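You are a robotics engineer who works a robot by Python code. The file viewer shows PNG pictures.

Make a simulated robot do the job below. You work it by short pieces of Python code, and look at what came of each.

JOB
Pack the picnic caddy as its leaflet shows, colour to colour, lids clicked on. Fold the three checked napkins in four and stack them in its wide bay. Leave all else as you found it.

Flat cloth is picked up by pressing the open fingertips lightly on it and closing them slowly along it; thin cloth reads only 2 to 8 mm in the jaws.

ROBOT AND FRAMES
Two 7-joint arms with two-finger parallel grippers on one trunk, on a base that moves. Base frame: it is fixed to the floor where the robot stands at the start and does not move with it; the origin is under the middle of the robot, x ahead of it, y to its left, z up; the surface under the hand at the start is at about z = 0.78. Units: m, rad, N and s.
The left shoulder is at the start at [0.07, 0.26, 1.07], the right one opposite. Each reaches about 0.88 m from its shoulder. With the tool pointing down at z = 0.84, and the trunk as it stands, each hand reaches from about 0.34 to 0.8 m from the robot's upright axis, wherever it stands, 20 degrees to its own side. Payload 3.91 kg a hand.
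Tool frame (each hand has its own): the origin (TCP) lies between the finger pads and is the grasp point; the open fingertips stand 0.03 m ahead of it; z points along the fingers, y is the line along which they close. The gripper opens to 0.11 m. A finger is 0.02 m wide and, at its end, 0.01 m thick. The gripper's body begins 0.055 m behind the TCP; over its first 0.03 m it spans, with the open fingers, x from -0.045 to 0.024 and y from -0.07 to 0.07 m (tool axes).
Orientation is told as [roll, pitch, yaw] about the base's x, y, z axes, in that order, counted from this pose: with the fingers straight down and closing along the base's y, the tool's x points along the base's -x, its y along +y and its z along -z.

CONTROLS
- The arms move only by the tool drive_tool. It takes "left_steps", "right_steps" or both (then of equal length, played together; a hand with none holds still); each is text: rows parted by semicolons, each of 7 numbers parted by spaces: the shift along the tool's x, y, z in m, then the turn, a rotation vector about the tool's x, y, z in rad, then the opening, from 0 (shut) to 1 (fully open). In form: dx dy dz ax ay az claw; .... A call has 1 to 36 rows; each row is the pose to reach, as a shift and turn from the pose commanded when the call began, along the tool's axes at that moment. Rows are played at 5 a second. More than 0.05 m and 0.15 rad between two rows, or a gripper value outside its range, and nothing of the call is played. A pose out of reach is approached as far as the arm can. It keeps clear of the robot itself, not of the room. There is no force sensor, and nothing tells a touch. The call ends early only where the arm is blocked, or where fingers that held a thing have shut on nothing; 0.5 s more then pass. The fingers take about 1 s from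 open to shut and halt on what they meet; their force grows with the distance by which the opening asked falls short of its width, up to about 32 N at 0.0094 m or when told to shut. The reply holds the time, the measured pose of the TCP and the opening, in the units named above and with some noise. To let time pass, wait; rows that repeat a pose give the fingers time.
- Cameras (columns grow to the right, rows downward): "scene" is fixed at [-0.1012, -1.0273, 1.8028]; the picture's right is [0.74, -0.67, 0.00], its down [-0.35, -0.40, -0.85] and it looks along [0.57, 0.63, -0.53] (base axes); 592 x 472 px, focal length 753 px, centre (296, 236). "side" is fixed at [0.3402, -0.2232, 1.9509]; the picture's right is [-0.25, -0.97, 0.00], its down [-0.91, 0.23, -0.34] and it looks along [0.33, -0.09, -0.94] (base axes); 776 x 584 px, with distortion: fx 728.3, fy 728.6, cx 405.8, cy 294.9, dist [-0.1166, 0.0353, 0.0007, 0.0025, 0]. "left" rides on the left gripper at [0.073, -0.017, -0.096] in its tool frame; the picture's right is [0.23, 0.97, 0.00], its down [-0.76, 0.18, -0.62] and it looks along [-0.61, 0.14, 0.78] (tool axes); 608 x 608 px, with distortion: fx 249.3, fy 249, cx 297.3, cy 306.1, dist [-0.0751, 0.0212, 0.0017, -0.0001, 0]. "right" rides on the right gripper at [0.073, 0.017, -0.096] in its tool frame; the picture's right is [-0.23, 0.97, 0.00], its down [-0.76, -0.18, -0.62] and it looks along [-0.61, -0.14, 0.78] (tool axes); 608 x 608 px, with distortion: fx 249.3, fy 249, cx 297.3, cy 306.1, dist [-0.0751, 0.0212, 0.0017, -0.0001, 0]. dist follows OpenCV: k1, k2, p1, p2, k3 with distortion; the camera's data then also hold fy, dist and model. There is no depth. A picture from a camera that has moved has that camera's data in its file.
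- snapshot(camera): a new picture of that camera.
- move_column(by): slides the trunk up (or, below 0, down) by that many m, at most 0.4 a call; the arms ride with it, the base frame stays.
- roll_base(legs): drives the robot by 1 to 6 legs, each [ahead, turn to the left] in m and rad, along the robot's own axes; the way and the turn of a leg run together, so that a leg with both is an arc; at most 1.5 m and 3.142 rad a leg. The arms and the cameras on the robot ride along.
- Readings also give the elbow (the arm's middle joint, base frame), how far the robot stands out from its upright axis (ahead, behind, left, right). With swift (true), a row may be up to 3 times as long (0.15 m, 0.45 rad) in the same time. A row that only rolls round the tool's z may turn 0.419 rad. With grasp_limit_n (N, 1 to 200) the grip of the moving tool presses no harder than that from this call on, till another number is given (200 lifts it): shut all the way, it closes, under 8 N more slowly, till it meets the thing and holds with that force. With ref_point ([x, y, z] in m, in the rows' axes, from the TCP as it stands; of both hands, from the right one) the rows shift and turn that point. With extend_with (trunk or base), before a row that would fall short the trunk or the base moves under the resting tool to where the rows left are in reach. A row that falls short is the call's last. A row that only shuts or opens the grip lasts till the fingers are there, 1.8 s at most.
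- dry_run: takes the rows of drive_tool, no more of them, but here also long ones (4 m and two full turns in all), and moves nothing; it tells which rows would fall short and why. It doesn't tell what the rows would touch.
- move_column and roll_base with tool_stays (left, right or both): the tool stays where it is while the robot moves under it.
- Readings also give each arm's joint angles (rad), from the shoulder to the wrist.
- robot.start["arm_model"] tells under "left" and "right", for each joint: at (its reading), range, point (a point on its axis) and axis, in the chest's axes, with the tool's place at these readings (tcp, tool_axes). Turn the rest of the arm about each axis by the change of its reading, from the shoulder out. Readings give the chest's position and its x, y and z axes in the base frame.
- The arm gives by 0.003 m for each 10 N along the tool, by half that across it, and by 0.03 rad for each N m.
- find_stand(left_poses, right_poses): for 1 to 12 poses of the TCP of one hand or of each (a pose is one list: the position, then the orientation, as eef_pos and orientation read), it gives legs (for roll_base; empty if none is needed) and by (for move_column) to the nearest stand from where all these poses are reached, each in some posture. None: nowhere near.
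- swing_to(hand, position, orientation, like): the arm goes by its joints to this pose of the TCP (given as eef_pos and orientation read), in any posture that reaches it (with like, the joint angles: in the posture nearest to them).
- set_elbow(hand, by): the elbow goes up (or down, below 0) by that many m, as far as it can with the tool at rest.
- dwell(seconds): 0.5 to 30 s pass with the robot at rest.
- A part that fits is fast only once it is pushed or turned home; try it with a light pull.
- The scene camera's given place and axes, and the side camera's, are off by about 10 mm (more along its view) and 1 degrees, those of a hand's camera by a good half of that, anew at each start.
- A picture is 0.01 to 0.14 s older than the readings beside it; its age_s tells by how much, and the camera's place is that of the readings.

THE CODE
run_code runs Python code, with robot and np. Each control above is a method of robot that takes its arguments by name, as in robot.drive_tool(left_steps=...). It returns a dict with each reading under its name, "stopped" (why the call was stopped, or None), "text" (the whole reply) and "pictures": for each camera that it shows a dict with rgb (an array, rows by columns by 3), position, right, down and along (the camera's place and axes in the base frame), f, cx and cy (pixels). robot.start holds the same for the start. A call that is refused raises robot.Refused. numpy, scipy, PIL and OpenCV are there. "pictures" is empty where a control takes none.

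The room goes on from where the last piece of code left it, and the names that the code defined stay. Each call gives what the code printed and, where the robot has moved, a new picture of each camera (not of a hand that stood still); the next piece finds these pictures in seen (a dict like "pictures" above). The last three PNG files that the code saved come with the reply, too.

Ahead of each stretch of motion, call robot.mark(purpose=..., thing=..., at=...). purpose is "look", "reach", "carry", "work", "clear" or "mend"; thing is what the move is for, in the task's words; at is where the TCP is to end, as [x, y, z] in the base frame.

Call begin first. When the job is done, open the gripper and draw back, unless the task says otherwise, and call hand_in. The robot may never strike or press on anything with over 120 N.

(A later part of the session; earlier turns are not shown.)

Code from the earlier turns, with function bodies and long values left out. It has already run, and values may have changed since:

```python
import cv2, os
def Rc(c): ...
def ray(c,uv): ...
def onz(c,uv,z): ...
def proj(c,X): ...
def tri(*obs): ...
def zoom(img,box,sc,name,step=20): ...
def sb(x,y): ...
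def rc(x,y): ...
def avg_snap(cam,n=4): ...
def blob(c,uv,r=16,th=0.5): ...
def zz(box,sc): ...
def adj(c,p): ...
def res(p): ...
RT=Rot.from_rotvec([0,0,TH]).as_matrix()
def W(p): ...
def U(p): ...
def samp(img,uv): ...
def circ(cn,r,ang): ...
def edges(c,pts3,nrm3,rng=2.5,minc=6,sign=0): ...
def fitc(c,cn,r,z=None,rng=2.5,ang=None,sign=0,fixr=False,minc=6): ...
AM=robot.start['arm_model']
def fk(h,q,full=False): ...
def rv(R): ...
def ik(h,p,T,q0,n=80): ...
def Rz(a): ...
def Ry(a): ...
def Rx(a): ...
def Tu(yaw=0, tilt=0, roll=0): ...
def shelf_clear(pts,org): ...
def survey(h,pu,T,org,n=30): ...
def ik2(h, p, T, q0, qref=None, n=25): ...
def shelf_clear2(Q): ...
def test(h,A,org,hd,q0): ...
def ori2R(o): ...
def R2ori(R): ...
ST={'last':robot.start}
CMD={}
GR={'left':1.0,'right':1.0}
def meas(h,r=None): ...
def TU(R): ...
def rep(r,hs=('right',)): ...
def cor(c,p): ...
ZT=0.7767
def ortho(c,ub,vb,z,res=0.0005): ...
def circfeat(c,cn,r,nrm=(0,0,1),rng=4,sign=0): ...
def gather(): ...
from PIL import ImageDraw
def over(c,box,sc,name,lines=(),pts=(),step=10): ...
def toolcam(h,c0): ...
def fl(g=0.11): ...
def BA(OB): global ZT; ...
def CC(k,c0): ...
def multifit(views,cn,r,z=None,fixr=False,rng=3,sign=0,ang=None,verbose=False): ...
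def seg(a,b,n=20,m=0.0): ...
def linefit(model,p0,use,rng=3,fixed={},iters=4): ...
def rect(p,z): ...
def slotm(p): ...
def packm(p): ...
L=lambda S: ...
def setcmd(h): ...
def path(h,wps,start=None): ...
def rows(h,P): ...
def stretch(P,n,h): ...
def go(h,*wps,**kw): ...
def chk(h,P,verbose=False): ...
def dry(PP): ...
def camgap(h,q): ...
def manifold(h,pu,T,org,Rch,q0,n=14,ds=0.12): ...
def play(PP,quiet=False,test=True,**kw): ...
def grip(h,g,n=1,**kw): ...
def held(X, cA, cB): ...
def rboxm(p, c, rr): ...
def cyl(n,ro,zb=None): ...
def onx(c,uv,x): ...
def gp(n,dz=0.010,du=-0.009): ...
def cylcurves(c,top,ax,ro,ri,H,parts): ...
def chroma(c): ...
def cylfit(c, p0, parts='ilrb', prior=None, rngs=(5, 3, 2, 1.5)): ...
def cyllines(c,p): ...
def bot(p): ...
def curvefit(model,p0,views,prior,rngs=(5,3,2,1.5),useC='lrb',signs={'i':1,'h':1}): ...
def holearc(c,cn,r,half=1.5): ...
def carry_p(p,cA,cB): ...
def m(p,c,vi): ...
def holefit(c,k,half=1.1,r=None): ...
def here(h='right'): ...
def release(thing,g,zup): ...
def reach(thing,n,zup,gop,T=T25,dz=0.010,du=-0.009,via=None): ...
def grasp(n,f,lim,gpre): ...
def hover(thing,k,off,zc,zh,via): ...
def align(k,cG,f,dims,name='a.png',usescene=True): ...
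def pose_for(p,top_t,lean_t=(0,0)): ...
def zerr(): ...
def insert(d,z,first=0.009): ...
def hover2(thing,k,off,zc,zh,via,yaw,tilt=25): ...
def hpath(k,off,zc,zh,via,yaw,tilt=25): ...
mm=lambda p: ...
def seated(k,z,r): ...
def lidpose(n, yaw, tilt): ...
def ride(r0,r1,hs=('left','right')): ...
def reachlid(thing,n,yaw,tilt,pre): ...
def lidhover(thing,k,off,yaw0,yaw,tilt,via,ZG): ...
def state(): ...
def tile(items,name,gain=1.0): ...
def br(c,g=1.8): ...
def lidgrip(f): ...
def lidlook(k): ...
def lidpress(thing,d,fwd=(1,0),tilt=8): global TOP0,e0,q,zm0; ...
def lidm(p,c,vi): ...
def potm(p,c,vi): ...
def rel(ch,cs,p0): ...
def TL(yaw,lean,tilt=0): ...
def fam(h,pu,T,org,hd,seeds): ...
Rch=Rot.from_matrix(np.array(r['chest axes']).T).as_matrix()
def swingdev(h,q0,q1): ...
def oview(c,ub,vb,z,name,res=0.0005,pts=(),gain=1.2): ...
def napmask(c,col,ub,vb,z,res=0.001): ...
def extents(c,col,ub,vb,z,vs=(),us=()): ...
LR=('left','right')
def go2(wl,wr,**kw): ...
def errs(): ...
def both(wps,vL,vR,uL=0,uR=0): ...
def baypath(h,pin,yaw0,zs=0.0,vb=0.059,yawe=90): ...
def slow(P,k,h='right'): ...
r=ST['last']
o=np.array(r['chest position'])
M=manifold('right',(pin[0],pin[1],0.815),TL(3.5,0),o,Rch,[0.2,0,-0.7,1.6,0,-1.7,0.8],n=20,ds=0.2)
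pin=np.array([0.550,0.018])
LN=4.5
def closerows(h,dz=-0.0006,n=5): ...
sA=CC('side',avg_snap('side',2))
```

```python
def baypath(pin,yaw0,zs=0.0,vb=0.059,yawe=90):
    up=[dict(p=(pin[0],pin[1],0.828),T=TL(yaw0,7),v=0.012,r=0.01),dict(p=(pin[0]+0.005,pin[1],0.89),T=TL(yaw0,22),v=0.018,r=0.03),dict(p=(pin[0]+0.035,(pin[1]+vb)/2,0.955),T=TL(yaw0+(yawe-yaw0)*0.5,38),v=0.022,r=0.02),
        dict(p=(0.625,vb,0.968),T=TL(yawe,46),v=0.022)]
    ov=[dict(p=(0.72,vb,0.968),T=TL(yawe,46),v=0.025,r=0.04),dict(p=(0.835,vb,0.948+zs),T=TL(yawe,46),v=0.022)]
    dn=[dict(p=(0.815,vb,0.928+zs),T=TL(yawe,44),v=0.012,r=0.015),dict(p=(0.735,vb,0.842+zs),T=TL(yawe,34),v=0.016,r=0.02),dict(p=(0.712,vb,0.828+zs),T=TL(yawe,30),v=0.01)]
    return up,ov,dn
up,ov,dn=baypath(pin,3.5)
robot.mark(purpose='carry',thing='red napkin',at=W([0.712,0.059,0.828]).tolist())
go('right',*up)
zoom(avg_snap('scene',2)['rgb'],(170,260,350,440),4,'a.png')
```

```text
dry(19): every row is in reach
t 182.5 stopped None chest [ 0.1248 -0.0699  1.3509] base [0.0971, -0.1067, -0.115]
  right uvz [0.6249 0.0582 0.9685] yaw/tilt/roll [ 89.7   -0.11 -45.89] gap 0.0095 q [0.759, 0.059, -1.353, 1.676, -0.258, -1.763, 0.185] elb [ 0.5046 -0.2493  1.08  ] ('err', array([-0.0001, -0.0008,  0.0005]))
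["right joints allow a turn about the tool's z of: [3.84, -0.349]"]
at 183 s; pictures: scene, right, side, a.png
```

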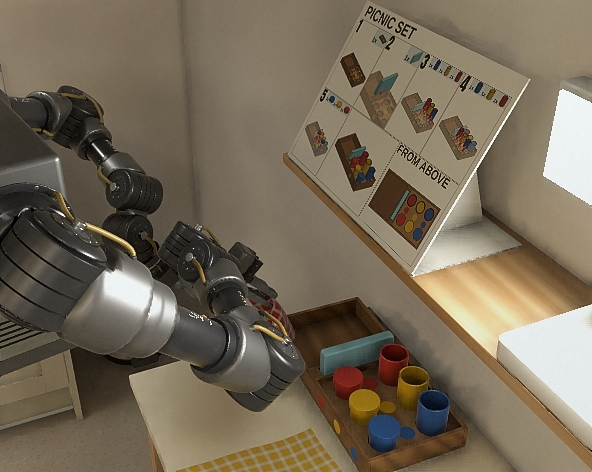

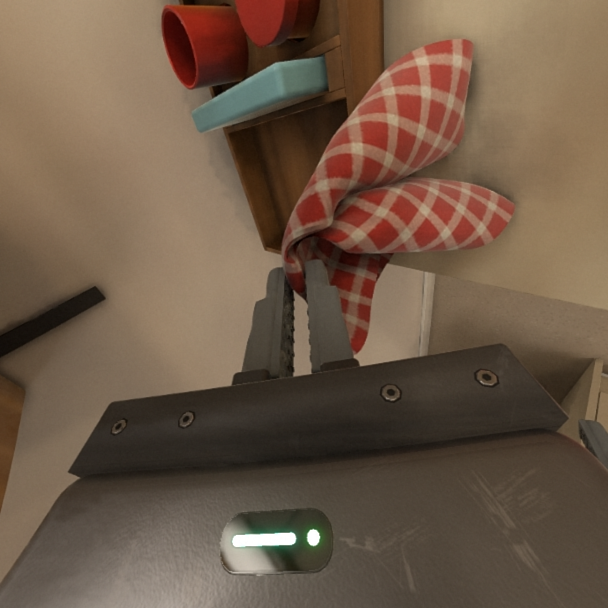

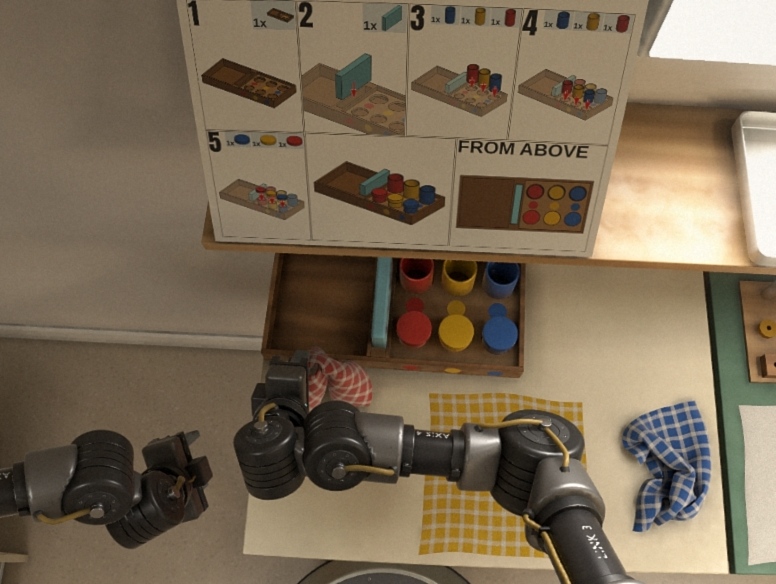

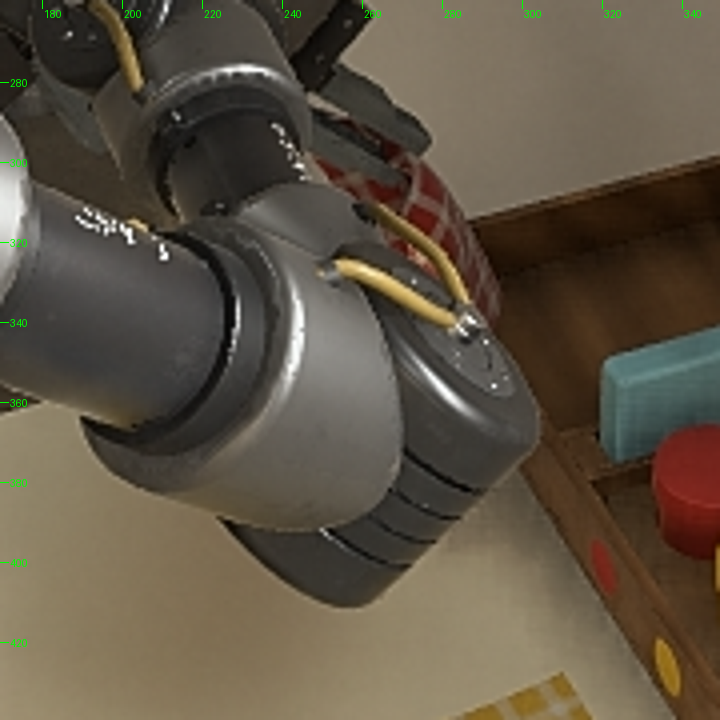

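```python
import inspect
from PIL import Image
for cam in ['scene','side','right','left']:
    r=robot.snapshot(camera=cam)
    p=r['pictures'][cam]
    globals()['P_'+cam]=p
    print(cam,p['rgb'].shape)
Image.fromarray(P_scene['rgb']).resize((1184,944),Image.LANCZOS).save('a.png')
Image.fromarray(P_side['rgb']).resize((1164,876),Image.LANCZOS).save('b.png')
Image.fromarray(np.hstack([P_left['rgb'],P_right['rgb']])).save('c.png')
```

```text
scene (472, 592, 3)
side (584, 776, 3)
right (608, 608, 3)
left (608, 608, 3)
at 183 s; pictures: a.png, b.png, c.png
```

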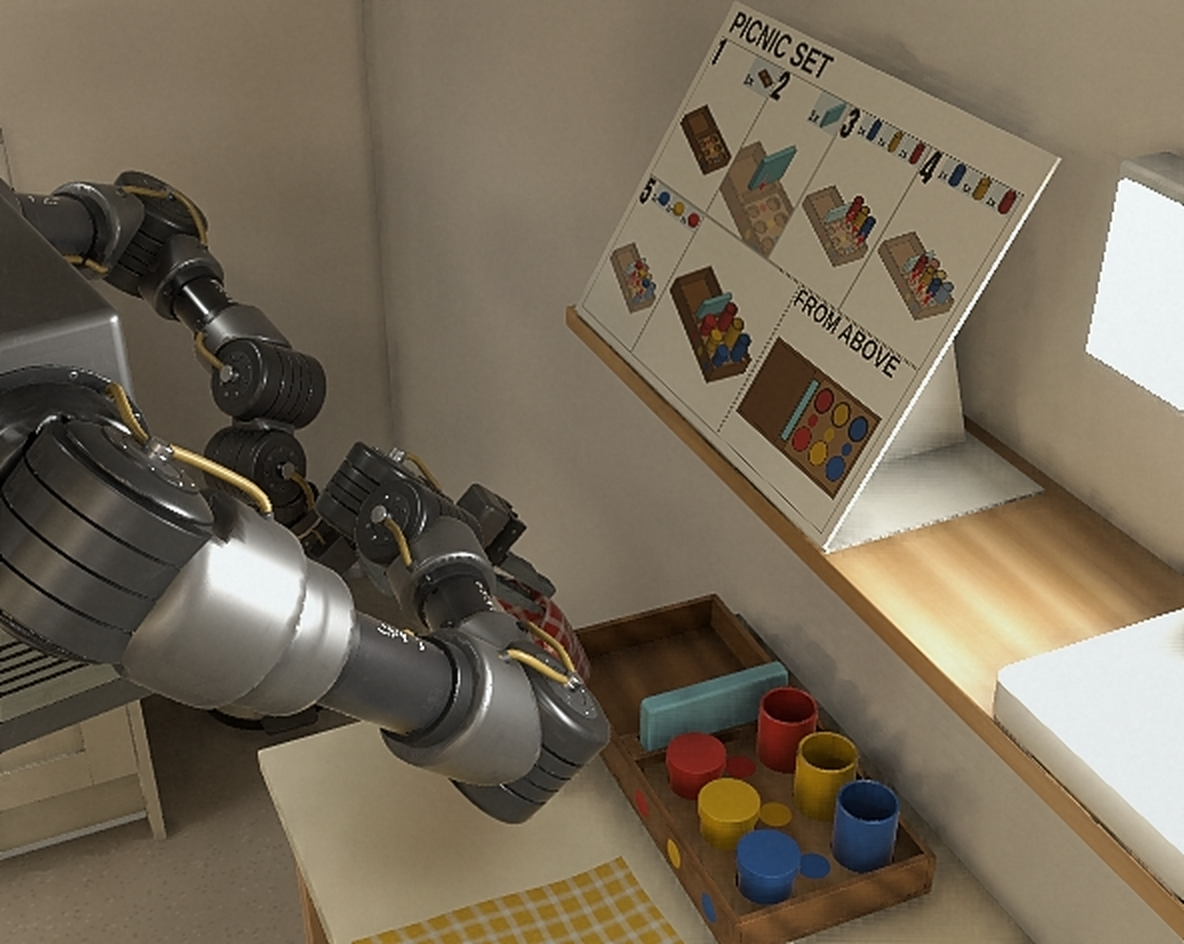

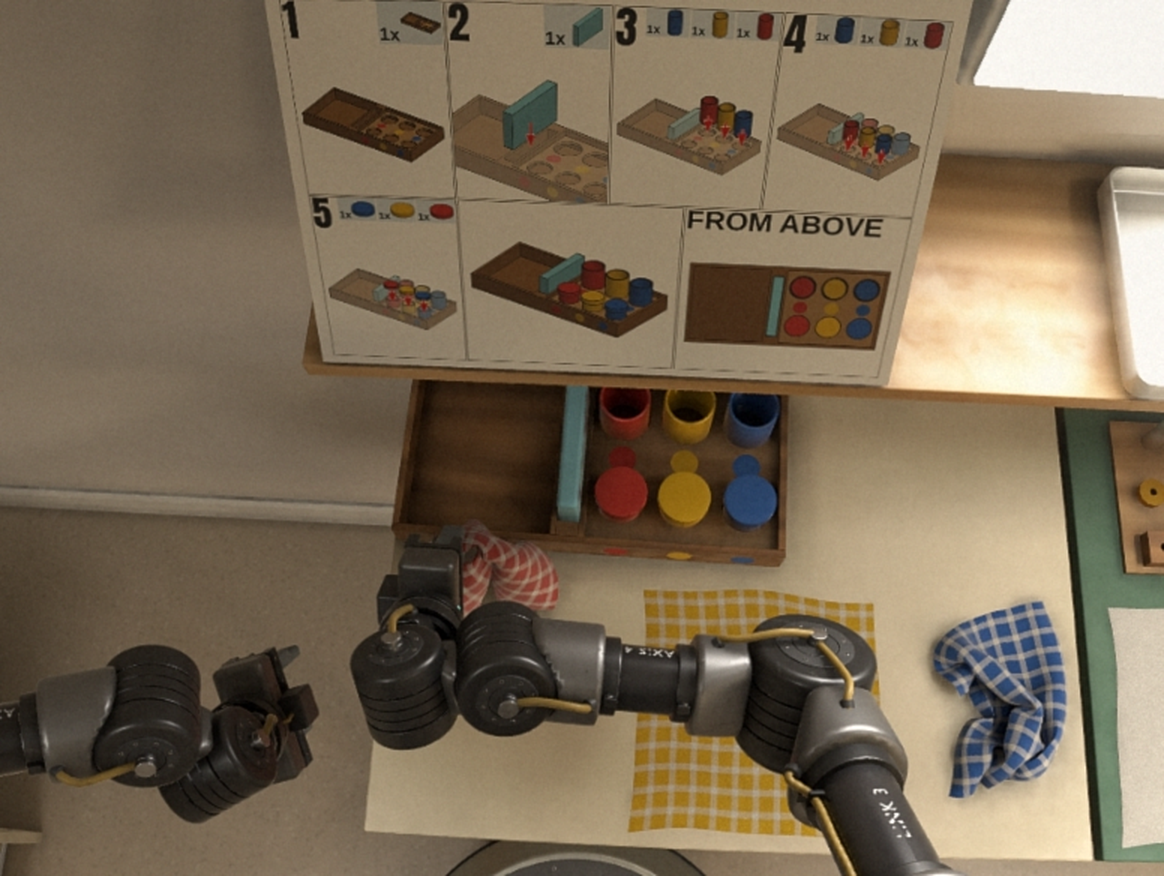

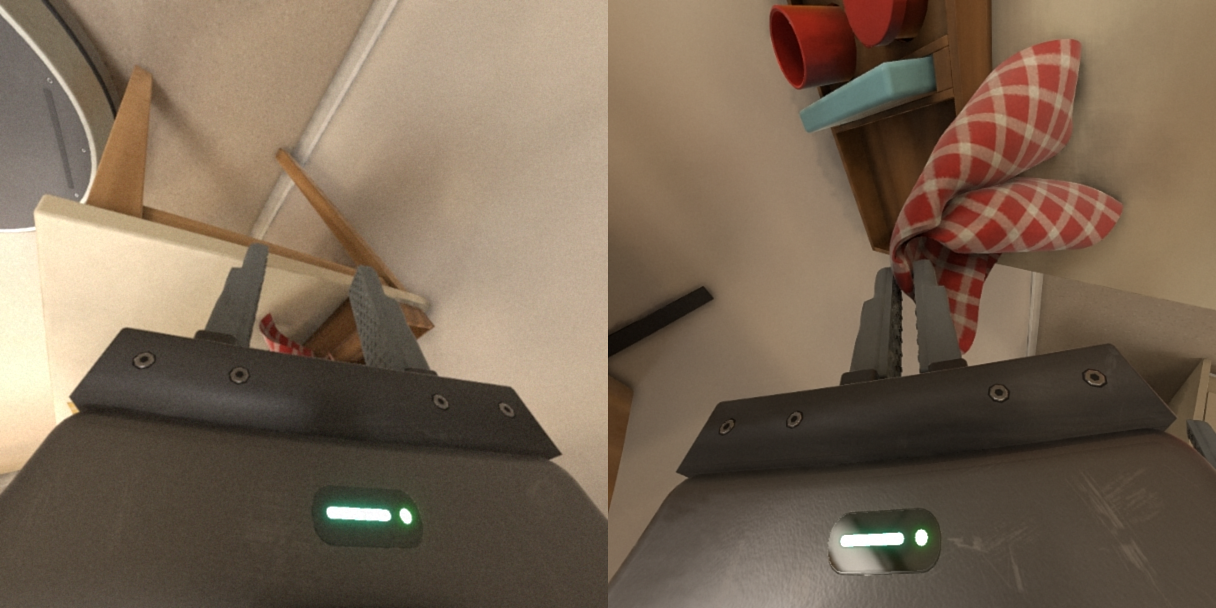

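```python
cr=avg_snap('right',4); cs=avg_snap('side',4); cc=avg_snap('scene',4); cl=avg_snap('left',3)
zoom(np.clip(cr['rgb']*1.3,0,255).astype(np.uint8),(220,10,540,380),3,'a.png')
zoom(np.clip(cs['rgb']*1.3,0,255).astype(np.uint8),(250,320,400,440),7,'b.png',10)
zoom(np.clip(cl['rgb']*1.3,0,255).astype(np.uint8),(220,260,420,400),5,'c.png',10)
print(robot.start['arm_model']['right']['range'] if 'range' in robot.start['arm_model']['right'] else AM['right']['range'])
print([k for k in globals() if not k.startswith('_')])
```

```text
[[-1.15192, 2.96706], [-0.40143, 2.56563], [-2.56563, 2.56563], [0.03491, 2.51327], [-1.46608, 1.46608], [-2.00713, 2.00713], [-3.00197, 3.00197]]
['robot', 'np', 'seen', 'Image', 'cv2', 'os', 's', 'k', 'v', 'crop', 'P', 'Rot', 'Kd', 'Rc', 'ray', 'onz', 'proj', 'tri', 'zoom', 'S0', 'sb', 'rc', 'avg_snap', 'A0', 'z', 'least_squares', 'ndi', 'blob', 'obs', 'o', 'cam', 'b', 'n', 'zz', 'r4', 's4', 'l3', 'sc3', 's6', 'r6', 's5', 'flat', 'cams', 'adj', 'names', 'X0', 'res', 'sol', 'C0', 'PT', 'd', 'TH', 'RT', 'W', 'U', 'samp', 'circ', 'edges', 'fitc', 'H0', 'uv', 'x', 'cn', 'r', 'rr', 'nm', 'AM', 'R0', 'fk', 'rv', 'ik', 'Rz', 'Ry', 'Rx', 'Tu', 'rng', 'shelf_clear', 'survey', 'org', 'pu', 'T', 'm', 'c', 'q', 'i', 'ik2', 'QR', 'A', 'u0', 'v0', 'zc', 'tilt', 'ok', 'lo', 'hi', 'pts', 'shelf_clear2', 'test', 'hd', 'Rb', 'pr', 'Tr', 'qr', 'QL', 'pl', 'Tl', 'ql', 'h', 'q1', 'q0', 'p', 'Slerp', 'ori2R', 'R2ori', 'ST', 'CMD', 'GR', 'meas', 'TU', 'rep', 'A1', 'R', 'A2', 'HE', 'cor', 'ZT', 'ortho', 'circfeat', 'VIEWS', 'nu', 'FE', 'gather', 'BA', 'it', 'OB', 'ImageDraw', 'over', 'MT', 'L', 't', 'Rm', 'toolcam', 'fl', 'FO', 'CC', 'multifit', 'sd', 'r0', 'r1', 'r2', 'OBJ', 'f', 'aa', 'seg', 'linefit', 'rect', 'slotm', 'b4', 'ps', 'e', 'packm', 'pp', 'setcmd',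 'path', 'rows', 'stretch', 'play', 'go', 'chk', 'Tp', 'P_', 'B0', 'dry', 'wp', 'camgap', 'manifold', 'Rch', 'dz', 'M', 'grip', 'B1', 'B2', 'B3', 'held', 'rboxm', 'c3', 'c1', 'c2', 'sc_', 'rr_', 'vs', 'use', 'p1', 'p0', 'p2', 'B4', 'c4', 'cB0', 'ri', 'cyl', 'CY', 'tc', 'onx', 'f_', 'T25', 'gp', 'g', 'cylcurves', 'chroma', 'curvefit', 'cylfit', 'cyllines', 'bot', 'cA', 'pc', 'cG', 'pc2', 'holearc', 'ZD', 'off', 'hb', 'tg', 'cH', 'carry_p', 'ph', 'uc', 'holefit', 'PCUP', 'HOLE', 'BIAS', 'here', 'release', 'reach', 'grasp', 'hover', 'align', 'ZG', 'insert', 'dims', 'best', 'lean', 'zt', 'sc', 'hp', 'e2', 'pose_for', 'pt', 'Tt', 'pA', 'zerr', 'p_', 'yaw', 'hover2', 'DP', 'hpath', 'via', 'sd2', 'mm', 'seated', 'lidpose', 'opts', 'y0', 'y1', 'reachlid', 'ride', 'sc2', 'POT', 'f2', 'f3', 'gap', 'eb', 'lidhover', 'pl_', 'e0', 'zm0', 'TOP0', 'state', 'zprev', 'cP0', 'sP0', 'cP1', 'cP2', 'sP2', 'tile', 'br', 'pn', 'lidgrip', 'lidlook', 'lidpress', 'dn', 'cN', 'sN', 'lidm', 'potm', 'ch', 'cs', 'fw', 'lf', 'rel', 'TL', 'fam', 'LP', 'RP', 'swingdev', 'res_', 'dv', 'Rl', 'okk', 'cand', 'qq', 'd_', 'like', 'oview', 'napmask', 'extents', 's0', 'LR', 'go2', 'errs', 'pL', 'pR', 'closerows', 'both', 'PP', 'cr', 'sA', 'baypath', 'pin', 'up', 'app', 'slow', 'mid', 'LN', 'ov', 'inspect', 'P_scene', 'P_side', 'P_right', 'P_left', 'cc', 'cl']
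at 183 s; pictures: a.png, b.png, c.png
```

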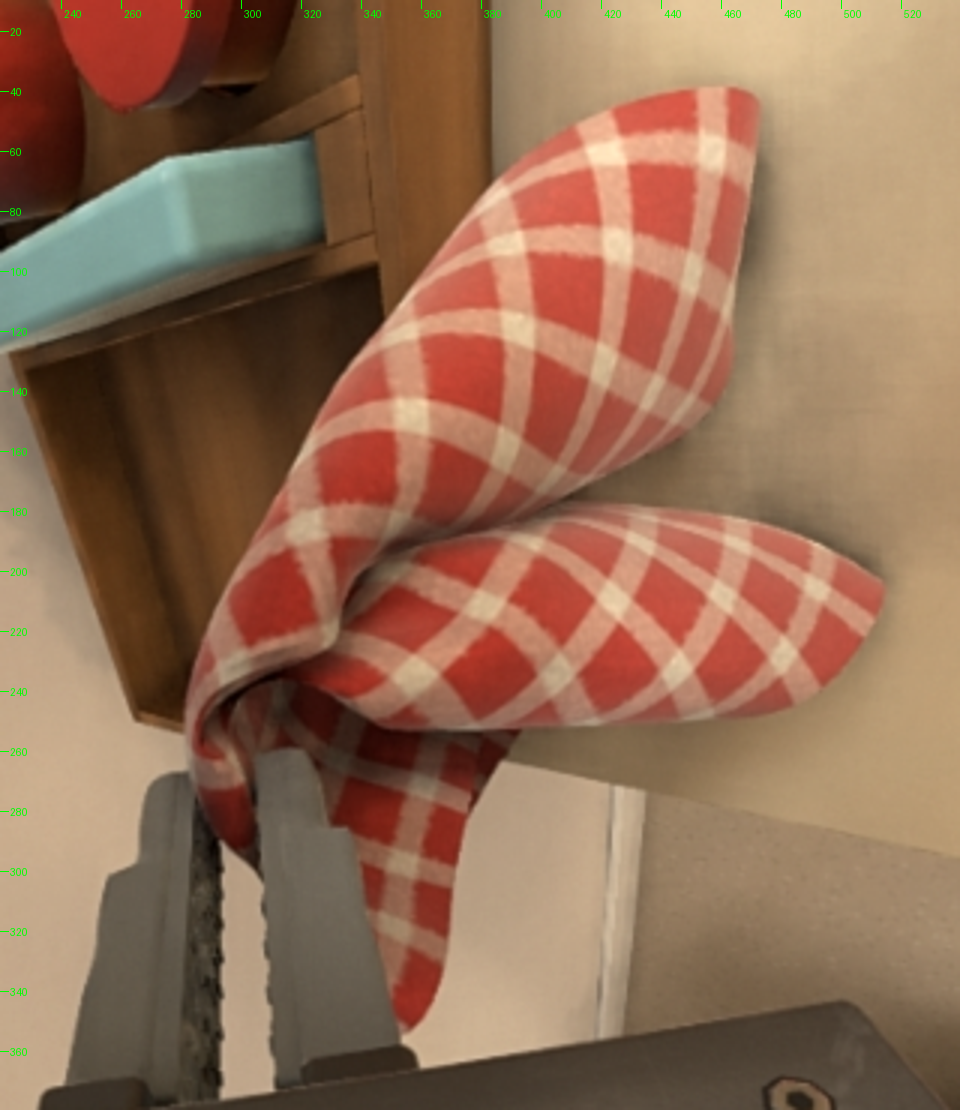

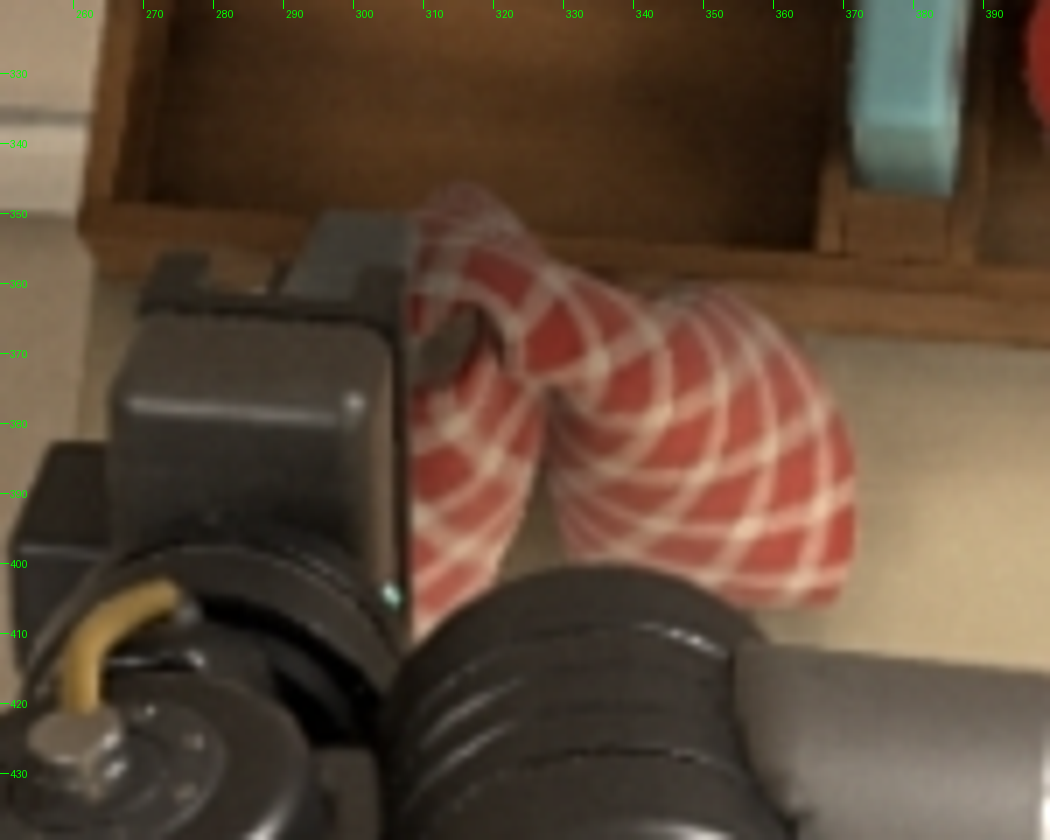

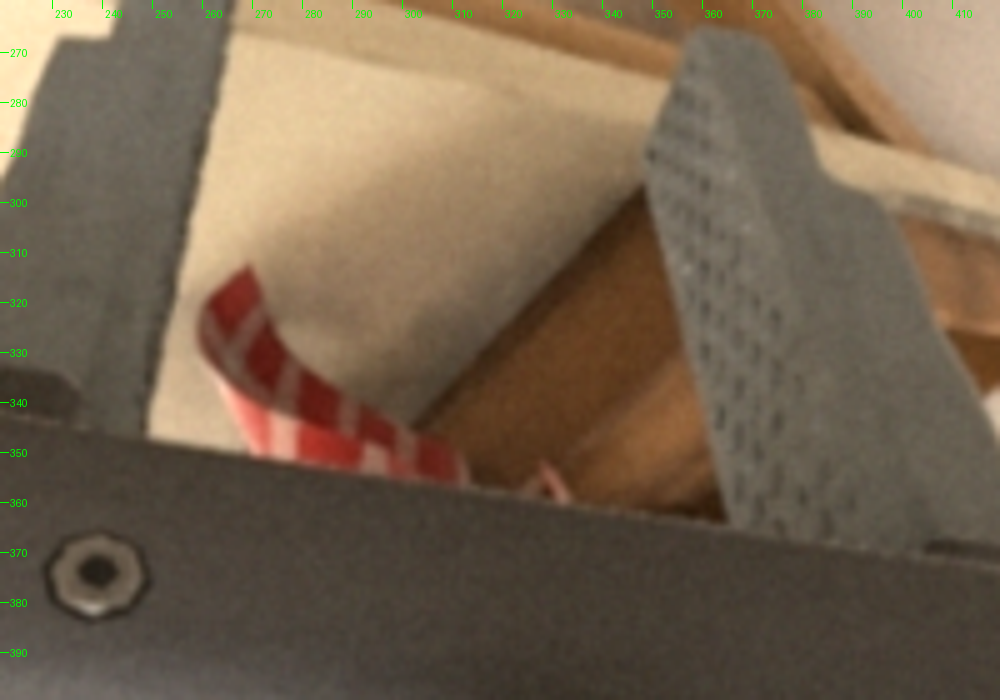

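```python
cR=CC('right',cr); cS=CC('side',cs); cL=CC('left',cl); cC=CC('scene',cc)
for a,b in [((471,45),(368,405)),((462,140),(335,398)),((330,222),(327,374)),((462,140),(345,402)),((392,125),(351,388))]:
    X,e=tri((cR,np.array(a,float)),(cS,np.array(b,float))); print(a,b,U(X).round(3),e)
for a,b in [((355,352),(269,313)),((513,208),(269,313)),((355,352),(328,352)),((513,208),(328,352))]:
    X,e=tri((cR,np.array(a,float)),(cL,np.array(b,float))); print(a,b,U(X).round(3),e)
# epipolar curves in side for right-cam points
im=Image.fromarray(np.clip(cs['rgb']*1.3,0,255).astype(np.uint8)).crop((250,320,400,460)).resize((1050,980),Image.BICUBIC); d=ImageDraw.Draw(im)
for a,col in [((471,45),'cyan'),((513,208),'lime'),((462,140),'yellow'),((355,352),'magenta'),((330,222),'white')]:
    for z in np.arange(0.78,0.95,0.02):
        X=onz(cR,np.array(a,float),z); p=proj(cS,X); x,y=(p[0]+.5-250)*7,(p[1]+.5-320)*7
        d.ellipse([x-3,y-3,x+3,y+3],fill=col); d.text((x+4,y),'%.2f'%z,fill=col)
im.save('a.png')
zoom(np.clip(cs['rgb']*1.3,0,255).astype(np.uint8),(400,380,730,570),3.5,'b.png',20)
zoom(np.clip(cc['rgb']*1.5,0,255).astype(np.uint8),(220,270,330,370),8,'c.png',10)
```

```text
(471, 45) (368, 405) [ 0.619 -0.03   0.789] [0.0005, 0.0005]
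(462, 140) (335, 398) [0.641 0.034 0.714] [0.0017, 0.0017]
(330, 222) (327, 374) [0.629 0.025 0.935] [0.0032, 0.0032]
(462, 140) (345, 402) [0.609 0.009 0.832] [0.0075, 0.0075]
(392, 125) (351, 388) [ 0.626 -0.006  0.877] [0.0029, 0.0029]
(355, 352) (269, 313) [0.584 0.139 0.878] [0.0675, 0.0675]
(513, 208) (269, 313) [0.581 0.078 0.776] [0.0043, 0.0043]
(355, 352) (328, 352) [0.615 0.135 0.894] [0.035, 0.035]
(513, 208) (328, 352) [0.597 0.082 0.839] [0.0381, 0.0381]
at 183 s; pictures: a.png, b.png, c.png
```

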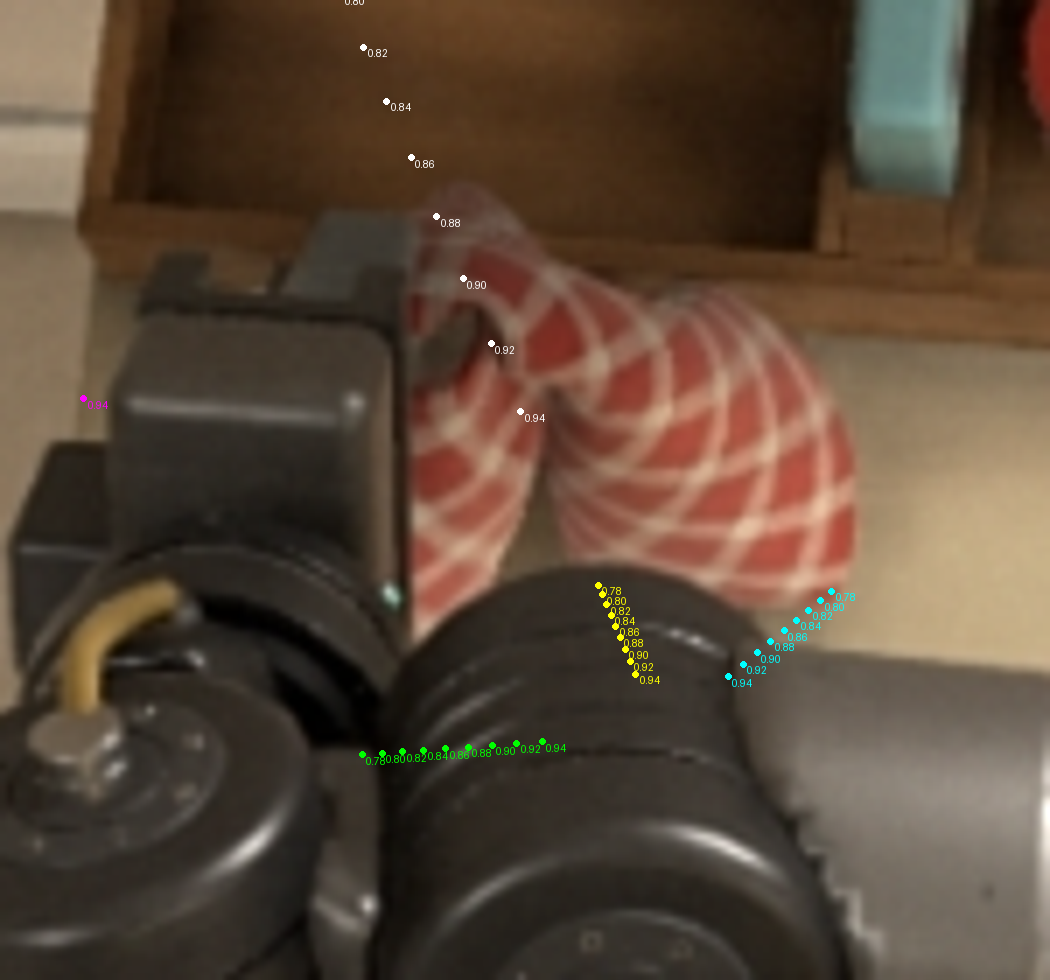

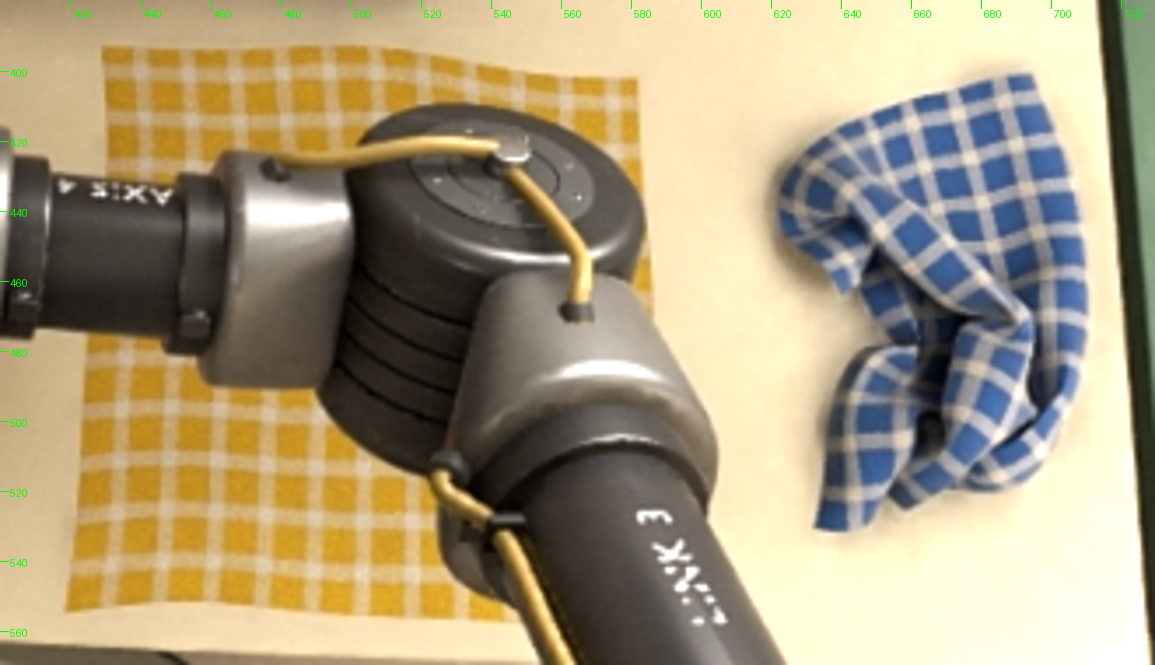

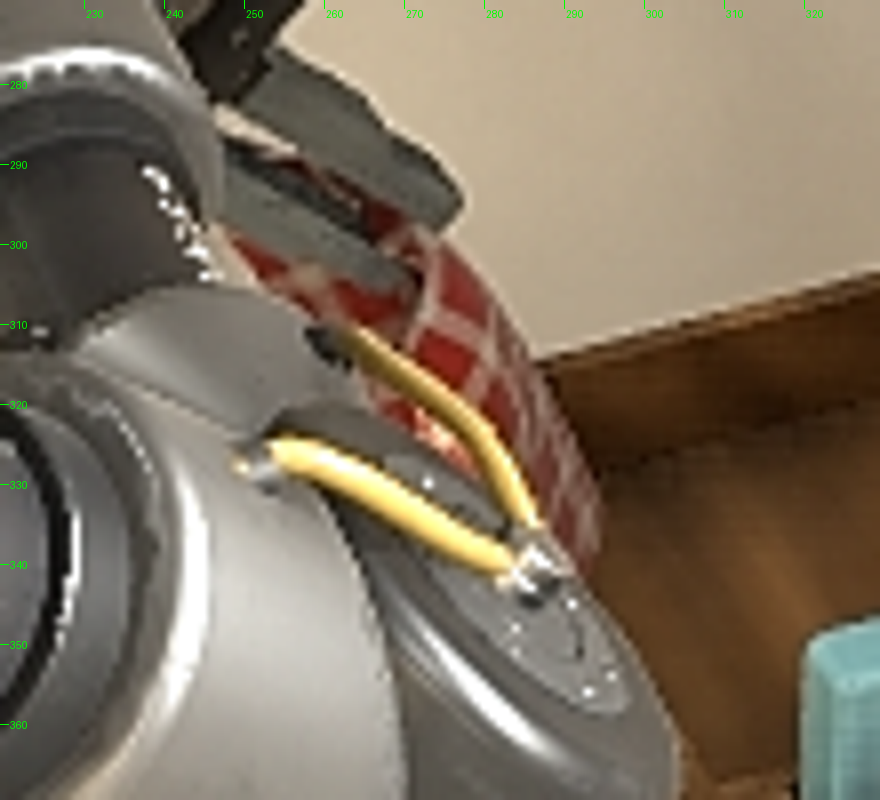

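```python
import time
r=robot.snapshot(camera='right')
print({k:v for k,v in r.items() if k not in('pictures','text')})
print({k:v for k,v in ST['last'].items() if 'gap' in k})
for nm in ['sA','s0','mid','LN','app','pin']:
    x=globals()[nm]; print(nm,type(x), (list(x.keys()) if isinstance(x,dict) else (x if not isinstance(x,list) else len(x))))
for nm in ['sA','s0']:
    x=globals()[nm]
    if isinstance(x,dict) and 'reading' in x: print(nm,{k:v for k,v in x['reading'].items() if 'gap' in k or 'clock' in k})
print(os.listdir('.'))
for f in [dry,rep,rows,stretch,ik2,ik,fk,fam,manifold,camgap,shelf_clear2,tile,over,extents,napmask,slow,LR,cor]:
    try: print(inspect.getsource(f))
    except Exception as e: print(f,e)
```

```text
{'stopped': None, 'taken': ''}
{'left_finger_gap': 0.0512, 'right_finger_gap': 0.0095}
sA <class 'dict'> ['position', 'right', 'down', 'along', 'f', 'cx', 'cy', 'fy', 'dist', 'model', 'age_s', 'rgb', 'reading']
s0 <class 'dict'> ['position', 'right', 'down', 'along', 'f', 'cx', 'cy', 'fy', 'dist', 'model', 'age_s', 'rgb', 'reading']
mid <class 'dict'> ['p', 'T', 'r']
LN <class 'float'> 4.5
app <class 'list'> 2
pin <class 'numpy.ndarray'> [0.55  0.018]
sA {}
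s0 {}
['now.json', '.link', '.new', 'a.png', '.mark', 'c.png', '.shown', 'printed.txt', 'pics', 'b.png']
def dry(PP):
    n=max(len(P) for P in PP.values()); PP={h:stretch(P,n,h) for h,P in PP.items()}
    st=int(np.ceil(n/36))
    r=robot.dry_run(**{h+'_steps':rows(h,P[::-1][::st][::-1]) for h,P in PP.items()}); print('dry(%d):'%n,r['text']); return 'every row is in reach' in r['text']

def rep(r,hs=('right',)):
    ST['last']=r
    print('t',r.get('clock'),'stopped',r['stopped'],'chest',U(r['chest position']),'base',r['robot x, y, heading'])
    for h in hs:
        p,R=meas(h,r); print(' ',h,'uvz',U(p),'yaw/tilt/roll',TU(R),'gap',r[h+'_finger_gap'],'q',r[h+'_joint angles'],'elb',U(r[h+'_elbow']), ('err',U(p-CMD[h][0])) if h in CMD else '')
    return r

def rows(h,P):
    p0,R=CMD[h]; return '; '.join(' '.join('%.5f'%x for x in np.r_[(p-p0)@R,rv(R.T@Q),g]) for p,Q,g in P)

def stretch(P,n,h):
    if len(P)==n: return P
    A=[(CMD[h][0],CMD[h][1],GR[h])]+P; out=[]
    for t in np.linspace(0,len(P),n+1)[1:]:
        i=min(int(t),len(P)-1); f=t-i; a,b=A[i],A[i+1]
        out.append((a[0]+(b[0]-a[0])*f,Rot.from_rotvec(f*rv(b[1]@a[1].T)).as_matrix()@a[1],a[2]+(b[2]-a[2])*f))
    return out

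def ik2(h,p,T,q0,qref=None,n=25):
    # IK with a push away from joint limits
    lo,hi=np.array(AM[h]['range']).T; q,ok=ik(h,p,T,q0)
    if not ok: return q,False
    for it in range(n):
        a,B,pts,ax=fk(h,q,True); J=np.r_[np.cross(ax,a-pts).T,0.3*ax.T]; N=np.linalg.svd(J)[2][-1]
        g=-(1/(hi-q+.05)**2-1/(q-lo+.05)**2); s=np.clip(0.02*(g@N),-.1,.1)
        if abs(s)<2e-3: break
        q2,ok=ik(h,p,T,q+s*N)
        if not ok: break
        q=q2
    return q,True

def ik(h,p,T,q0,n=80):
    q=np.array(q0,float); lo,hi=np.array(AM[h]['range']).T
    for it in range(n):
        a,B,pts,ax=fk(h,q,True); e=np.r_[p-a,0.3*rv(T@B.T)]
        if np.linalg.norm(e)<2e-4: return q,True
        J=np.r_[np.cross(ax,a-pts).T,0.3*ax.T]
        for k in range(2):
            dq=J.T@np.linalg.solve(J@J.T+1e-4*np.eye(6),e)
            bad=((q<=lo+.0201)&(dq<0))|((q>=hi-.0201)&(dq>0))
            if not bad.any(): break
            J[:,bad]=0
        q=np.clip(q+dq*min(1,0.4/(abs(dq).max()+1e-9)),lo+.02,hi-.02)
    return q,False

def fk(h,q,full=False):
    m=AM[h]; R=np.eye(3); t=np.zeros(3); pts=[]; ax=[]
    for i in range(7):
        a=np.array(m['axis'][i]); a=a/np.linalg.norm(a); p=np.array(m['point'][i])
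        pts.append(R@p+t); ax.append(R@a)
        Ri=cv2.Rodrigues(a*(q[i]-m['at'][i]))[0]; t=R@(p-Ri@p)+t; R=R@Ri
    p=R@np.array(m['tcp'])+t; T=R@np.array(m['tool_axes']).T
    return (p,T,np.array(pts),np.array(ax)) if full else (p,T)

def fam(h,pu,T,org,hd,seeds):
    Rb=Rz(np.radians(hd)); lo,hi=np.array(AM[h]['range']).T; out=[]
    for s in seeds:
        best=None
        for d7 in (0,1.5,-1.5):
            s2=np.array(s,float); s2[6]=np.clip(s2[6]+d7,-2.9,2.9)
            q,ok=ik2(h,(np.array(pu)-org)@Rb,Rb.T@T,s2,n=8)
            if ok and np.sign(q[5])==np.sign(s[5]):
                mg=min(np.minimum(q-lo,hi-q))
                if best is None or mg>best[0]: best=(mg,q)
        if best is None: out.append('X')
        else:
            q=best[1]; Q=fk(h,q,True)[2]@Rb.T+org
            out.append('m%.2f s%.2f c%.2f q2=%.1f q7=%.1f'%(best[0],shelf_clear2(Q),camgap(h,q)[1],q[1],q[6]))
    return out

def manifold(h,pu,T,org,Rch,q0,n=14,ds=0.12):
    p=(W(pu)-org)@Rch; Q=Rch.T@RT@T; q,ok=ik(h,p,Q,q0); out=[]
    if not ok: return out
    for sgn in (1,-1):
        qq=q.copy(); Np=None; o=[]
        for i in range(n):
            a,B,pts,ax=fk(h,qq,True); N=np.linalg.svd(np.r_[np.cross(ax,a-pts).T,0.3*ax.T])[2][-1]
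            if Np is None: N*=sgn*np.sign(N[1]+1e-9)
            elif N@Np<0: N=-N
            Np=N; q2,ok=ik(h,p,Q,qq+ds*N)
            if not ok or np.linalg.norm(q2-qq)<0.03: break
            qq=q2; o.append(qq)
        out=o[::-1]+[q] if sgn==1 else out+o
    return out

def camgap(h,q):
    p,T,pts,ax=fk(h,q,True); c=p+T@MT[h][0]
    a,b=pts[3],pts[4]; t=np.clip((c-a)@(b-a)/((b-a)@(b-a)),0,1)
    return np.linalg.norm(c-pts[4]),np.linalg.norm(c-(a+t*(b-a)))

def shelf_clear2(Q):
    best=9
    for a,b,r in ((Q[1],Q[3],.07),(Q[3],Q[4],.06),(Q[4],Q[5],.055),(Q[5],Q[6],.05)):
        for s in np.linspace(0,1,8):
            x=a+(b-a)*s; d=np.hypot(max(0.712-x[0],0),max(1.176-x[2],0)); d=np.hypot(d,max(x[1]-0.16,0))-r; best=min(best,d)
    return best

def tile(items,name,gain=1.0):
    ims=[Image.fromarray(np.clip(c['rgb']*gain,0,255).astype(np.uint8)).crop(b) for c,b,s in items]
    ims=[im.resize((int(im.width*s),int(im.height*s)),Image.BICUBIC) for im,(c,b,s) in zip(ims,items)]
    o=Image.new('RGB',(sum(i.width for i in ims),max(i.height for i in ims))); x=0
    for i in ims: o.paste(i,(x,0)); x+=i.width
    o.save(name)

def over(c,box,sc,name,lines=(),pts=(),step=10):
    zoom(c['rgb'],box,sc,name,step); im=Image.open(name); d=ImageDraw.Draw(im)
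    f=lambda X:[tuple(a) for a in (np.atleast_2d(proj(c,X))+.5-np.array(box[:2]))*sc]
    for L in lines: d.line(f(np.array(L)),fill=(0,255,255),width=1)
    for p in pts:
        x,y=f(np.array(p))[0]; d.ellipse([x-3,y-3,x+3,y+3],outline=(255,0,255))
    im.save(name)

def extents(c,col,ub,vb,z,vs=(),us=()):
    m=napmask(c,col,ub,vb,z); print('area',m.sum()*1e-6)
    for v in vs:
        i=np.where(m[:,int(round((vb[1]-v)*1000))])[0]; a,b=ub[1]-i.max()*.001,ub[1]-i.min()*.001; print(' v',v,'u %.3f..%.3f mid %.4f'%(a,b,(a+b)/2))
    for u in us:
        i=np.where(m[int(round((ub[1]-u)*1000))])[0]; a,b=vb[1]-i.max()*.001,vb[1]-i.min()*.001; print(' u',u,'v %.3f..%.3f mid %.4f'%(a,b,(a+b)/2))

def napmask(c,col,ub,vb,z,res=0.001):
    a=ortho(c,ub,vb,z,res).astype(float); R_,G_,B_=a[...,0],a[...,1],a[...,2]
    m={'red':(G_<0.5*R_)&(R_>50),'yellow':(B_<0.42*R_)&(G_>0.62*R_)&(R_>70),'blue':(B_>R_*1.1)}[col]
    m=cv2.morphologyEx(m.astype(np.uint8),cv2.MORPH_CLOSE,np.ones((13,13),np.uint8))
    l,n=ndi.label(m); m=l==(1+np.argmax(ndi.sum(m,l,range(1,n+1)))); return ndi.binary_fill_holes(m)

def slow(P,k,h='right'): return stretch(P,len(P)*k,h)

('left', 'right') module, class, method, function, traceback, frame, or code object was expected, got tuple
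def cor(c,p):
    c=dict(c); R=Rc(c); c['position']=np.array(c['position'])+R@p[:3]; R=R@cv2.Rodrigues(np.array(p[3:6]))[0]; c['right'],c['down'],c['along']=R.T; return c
at 183 s; pictures: none, as the robot has not moved
```

```python
print('shoulder pts',np.array(AM['right']['point']).round(3).tolist(), AM['right']['tcp'])
print({k:v for k,v in ST['last'].items() if k not in('pictures','text')})
def pr_(h,c,phi,d,z,lean=0,tilt=0):
    """pose of one hand of a pair; c,d,z are for the FINGERTIP centre"""
    s=1 if h=='left' else -1; f=np.radians(phi)
    T=Rz(f)@TL(-90*s,lean,tilt); tip=np.array([c[0]-s*d*np.sin(f),c[1]+s*d*np.cos(f),z])
    return tip-0.03*T[:,2],T
def pw(c,phi,d,z,lean=0,tilt=0,**kw):
    return {h:dict(zip(('p','T'),pr_(h,c,phi,d,z,lean,tilt)),**kw) for h in LR}
def ppath(ws,start=None): return {h:path(h,[w[h] for w in ws],start and start[h]) for h in LR}
def fw_(phi): f=np.radians(phi); return np.array([np.cos(f),np.sin(f)])
def dryw(ws,back=0,down=0,show=True):
    hd=fw_(11.7); off=np.r_[back*hd,down]
    PP={h:[(W(np.array(w[h]['p'])+off),RT@w[h]['T'],w[h].get('g',0.03)/0.11) for w in ws] for h in LR}
    try: t=robot.dry_run(**{h+'_steps':rows(h,P) for h,P in PP.items()})['text']
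    except robot.Refused as e: t='REFUSED '+str(e)
    if show: print(back,down,t[:520])
    return t
H=np.array([0.54,0.01])
for back in (0,0.09):
  for p1 in (57,40):
    f1=fw_(p1); p2=p1-90; f2=fw_(p2)
    ws=[pw((0.56,0.02),10,0.11,0.90,15),pw((0.61,0.01),0,0.065,0.782,0,5),pw((0.58,0.01),15,0.10,0.92,20),pw(H-0.07*f1,p1,0.108,1.02,40),pw(H+0.06*f1,p1,0.108,0.90,30),pw(H-0.055*f1,p1,0.108,0.795,25),
        pw(H,p1-45,0.09,0.87,15,10),pw(H+0.11*f2,p2,0.038,0.782,0,15),pw((0.6,0.04),-10,0.038,0.95,30,15),pw((0.74,0.059),0,0.038,0.98,50,15),pw((0.86,0.059),0,0.038,0.92,48,15),pw((0.73,0.059),0,0.038,0.81,30,15)]
    print('phi1',p1); dryw(ws,back)
```

```text
shoulder pts [[0.07, -0.188, 0.0], [0.07, -0.26, 0.0], [0.092, -0.337, 0.08], [0.174, -0.512, 0.264], [0.389, -0.434, 0.215], [0.422, -0.472, 0.155], [0.422, -0.472, 0.1]] [0.4216, -0.4717, -0.0349]
{'stopped': None, 'clock': 182.5, 'left_eef_pos': [0.5411, 0.0418, 0.8899], 'left_orientation': [0.415, -0.143, -1.578], 'left_finger_gap': 0.0512, 'left_joint angles': [1.124, 0.642, -1.854, 2.073, -0.956, -0.965, 1.325], 'left_elbow': [0.504, 0.312, 1.2041], 'right_eef_pos': [0.6113, -0.1422, 0.9685], 'right_orientation': [-0.801, 0.002, 1.244], 'right_finger_gap': 0.0095, 'right_joint angles': [0.759, 0.059, -1.353, 1.676, -0.258, -1.763, 0.185], 'right_elbow': [0.4, -0.396, 1.08], "right joints allow a turn about the tool's z of": [3.84, -0.349], 'trunk travel left (down, up)': [-0.862, 0.078], 'robot x, y, heading': [0.0971, -0.1067, -0.115], 'stands out': [0.55, 0.28, 0.54, 0.32], 'chest position': [0.0963, -0.1057, 1.3509], 'chest axes': [[0.993, -0.1181, -0.0003], [0.1181, 0.993, -0.0003], [0.0003, 0.0003, 1.0]]}
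phi1 57
0 0 left hand would fall short: row 4, 5, 6, 7 (row 4: joint 2, 5, 7 at its end (1 is at the shoulder); short by 0.106 m and 0.419 rad; another posture of the arm reaches the last pose; with extend_with the robot looks for a place from which the rows are in reach)
right hand would fall short: row 1, 4, 5, 6, 7, 8 (row 1: the arm would meet the robot's body; short by 0.105 m and 0.367 rad; another posture of the arm reaches the last pose; with extend_with the robot looks for a place from which the rows are in reach)
phi1 40
0 0 left hand would fall short: row 4, 5, 8 (row 4: joint 2, 5, 7 at its end (1 is at the shoulder); short by 0.085 m and 0.262 rad; another posture of the arm reaches the last pose; with extend_with the robot looks for a place from which the rows are in reach)
right hand would fall short: row 1, 5, 6 (row 1: the arm would meet the robot's body; short by 0.105 m and 0.367 rad; another posture of the arm reaches the last pose; with extend_with the robot looks for a place from which the rows are in reach)
phi1 57
0.09 0 left hand would fall short: row 4, 5, 8, 9, 11, 12 (row 4: joint 2, 5 at its end (1 is at the shoulder); short by 0.059 m and 0.227 rad; another posture of the arm reaches the last pose; with extend_with the robot looks for a place from which the rows are in reach)
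right hand would fall short: row 4, 5, 6, 7, 8, 9 (row 4: the arm would meet the robot's body; short by 0.059 m and 0.471 rad; another posture of the arm reaches the last pose; with extend_with the robot looks for a place from which the rows are in reach
phi1 40
0.09 0 left hand would fall short: row 4, 8, 9, 11, 12 (row 4: joint 2, 5 at its end (1 is at the shoulder); short by 0.033 m and 0.105 rad; another posture of the arm reaches the last pose; with extend_with the robot looks for a place from which the rows are in reach)
right hand would fall short: row 4, 5, 6, 7, 8 (row 4: the arm would meet the robot's body; short by 0.028 m and 0.14 rad; another posture of the arm reaches the last pose; with extend_with the robot looks for a place from which the rows are in reach)
at 183 s; pictures: scene, side
```

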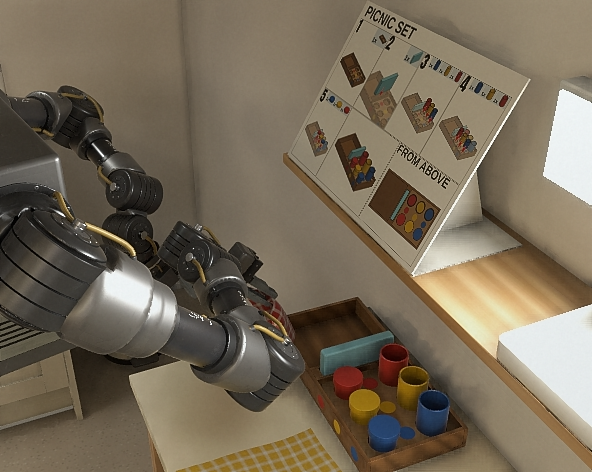

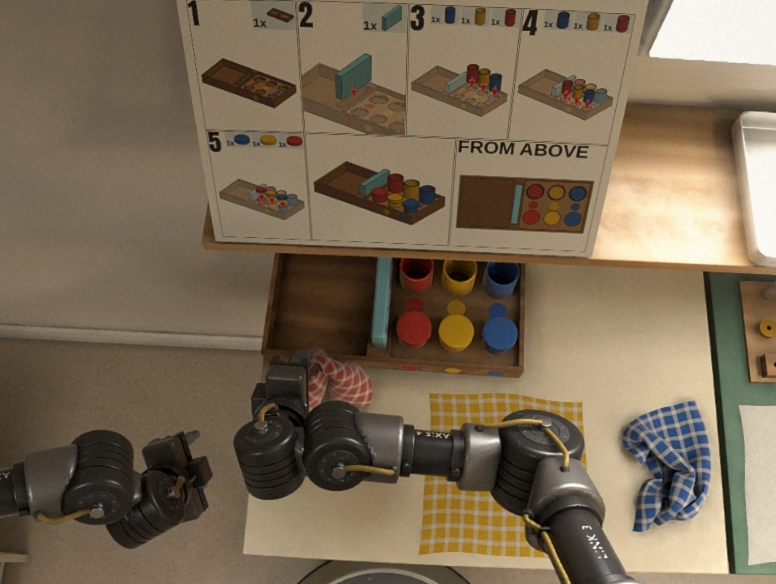

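```python
import re
def short(t):
    out=[]
    for m in re.finditer(r'(left|right) hand would fall short: row ([\d, ]+) \(row (\d+): ([^;]*); short by ([\d.]+) m and ([\d.]+)',t):
        out.append('%s[%s] %s %s/%s'%(m[1][0],m[2].replace(' ',''),m[4].replace(' (1 is at the shoulder)','').replace("the arm would meet the robot's body",'BODY'),m[5],m[6]))
    return ' | '.join(out) if out else ('OK' if 'in reach' in t else t[:200])
def mk(pl,Tl,pr,Tr): return {'left':dict(p=pl,T=Tl),'right':dict(p=pr,T=Tr)}
def hs(ws): return ws
for back in (0,0.05,0.1):
  for down in (0,0.08):
    for sg in (1,-1):
      vb=0.059
      ws=[mk((0.52,0.2,0.89),TL(-90,15),(0.53,-0.03,0.88),TL(70,20)),
          mk((0.61,0.08,0.86),TL(-140,5),(0.47,-0.03,0.85),TL(35,5)),
          pw((0.525,0.012),-90,0.083,0.782,0,4),pw((0.525,0.012),-90,0.083,0.85,sg*8,6),pw((0.525,vb-sg*0.075),-90,0.083,0.90,sg*15,8),pw((0.525,vb+sg*0.055),-90,0.083,0.795,sg*22,6)]
      print(back,down,sg,short(dryw(ws,back,down,False)))
```

```text
0 0 1 r[4,5,6] joint 6 at its end 0.004/0.017
0 0 -1 l[6] BODY 0.067/0.052 | r[5,6] BODY 0.031/0.035
0 0.08 1 l[2] the arm would meet the other arm 0.025/0.14 | r[1,2,3,4,5,6] BODY 0.113/0.506
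0 0.08 -1 l[2,6] the arm would meet the other arm 0.025/0.14 | r[1,2,3,4,5,6] BODY 0.113/0.506
0.05 0 1 r[5,6] joint 6 at its end 0.049/0.122
0.05 0 -1 l[4,6] joint 2, 3 at its end 0.033/0.07 | r[5,6] BODY 0.064/0.07
0.05 0.08 1 r[1,2,3,4,5,6] BODY 0.074/0.471
0.05 0.08 -1 l[6] joint 2, 5 at its end 0.076/0.07 | r[1,2,3,4,5,6] BODY 0.074/0.471
0.1 0 1 l[3,4,6] joint 3 at its end 0.038/0.314 | r[3,5,6] BODY 0.007/0.07
0.1 0 -1 l[3,4,5,6] joint 3 at its end 0.038/0.314 | r[3,5,6] BODY 0.007/0.07
0.1 0.08 1 r[1,2,3,4,5,6] BODY 0.04/0.314
0.1 0.08 -1 l[4,5,6] joint 2, 3 at its end 0.067/0.157 | r[1,2,3,5,6] BODY 0.04/0.314
at 183 s; pictures: scene, side
```

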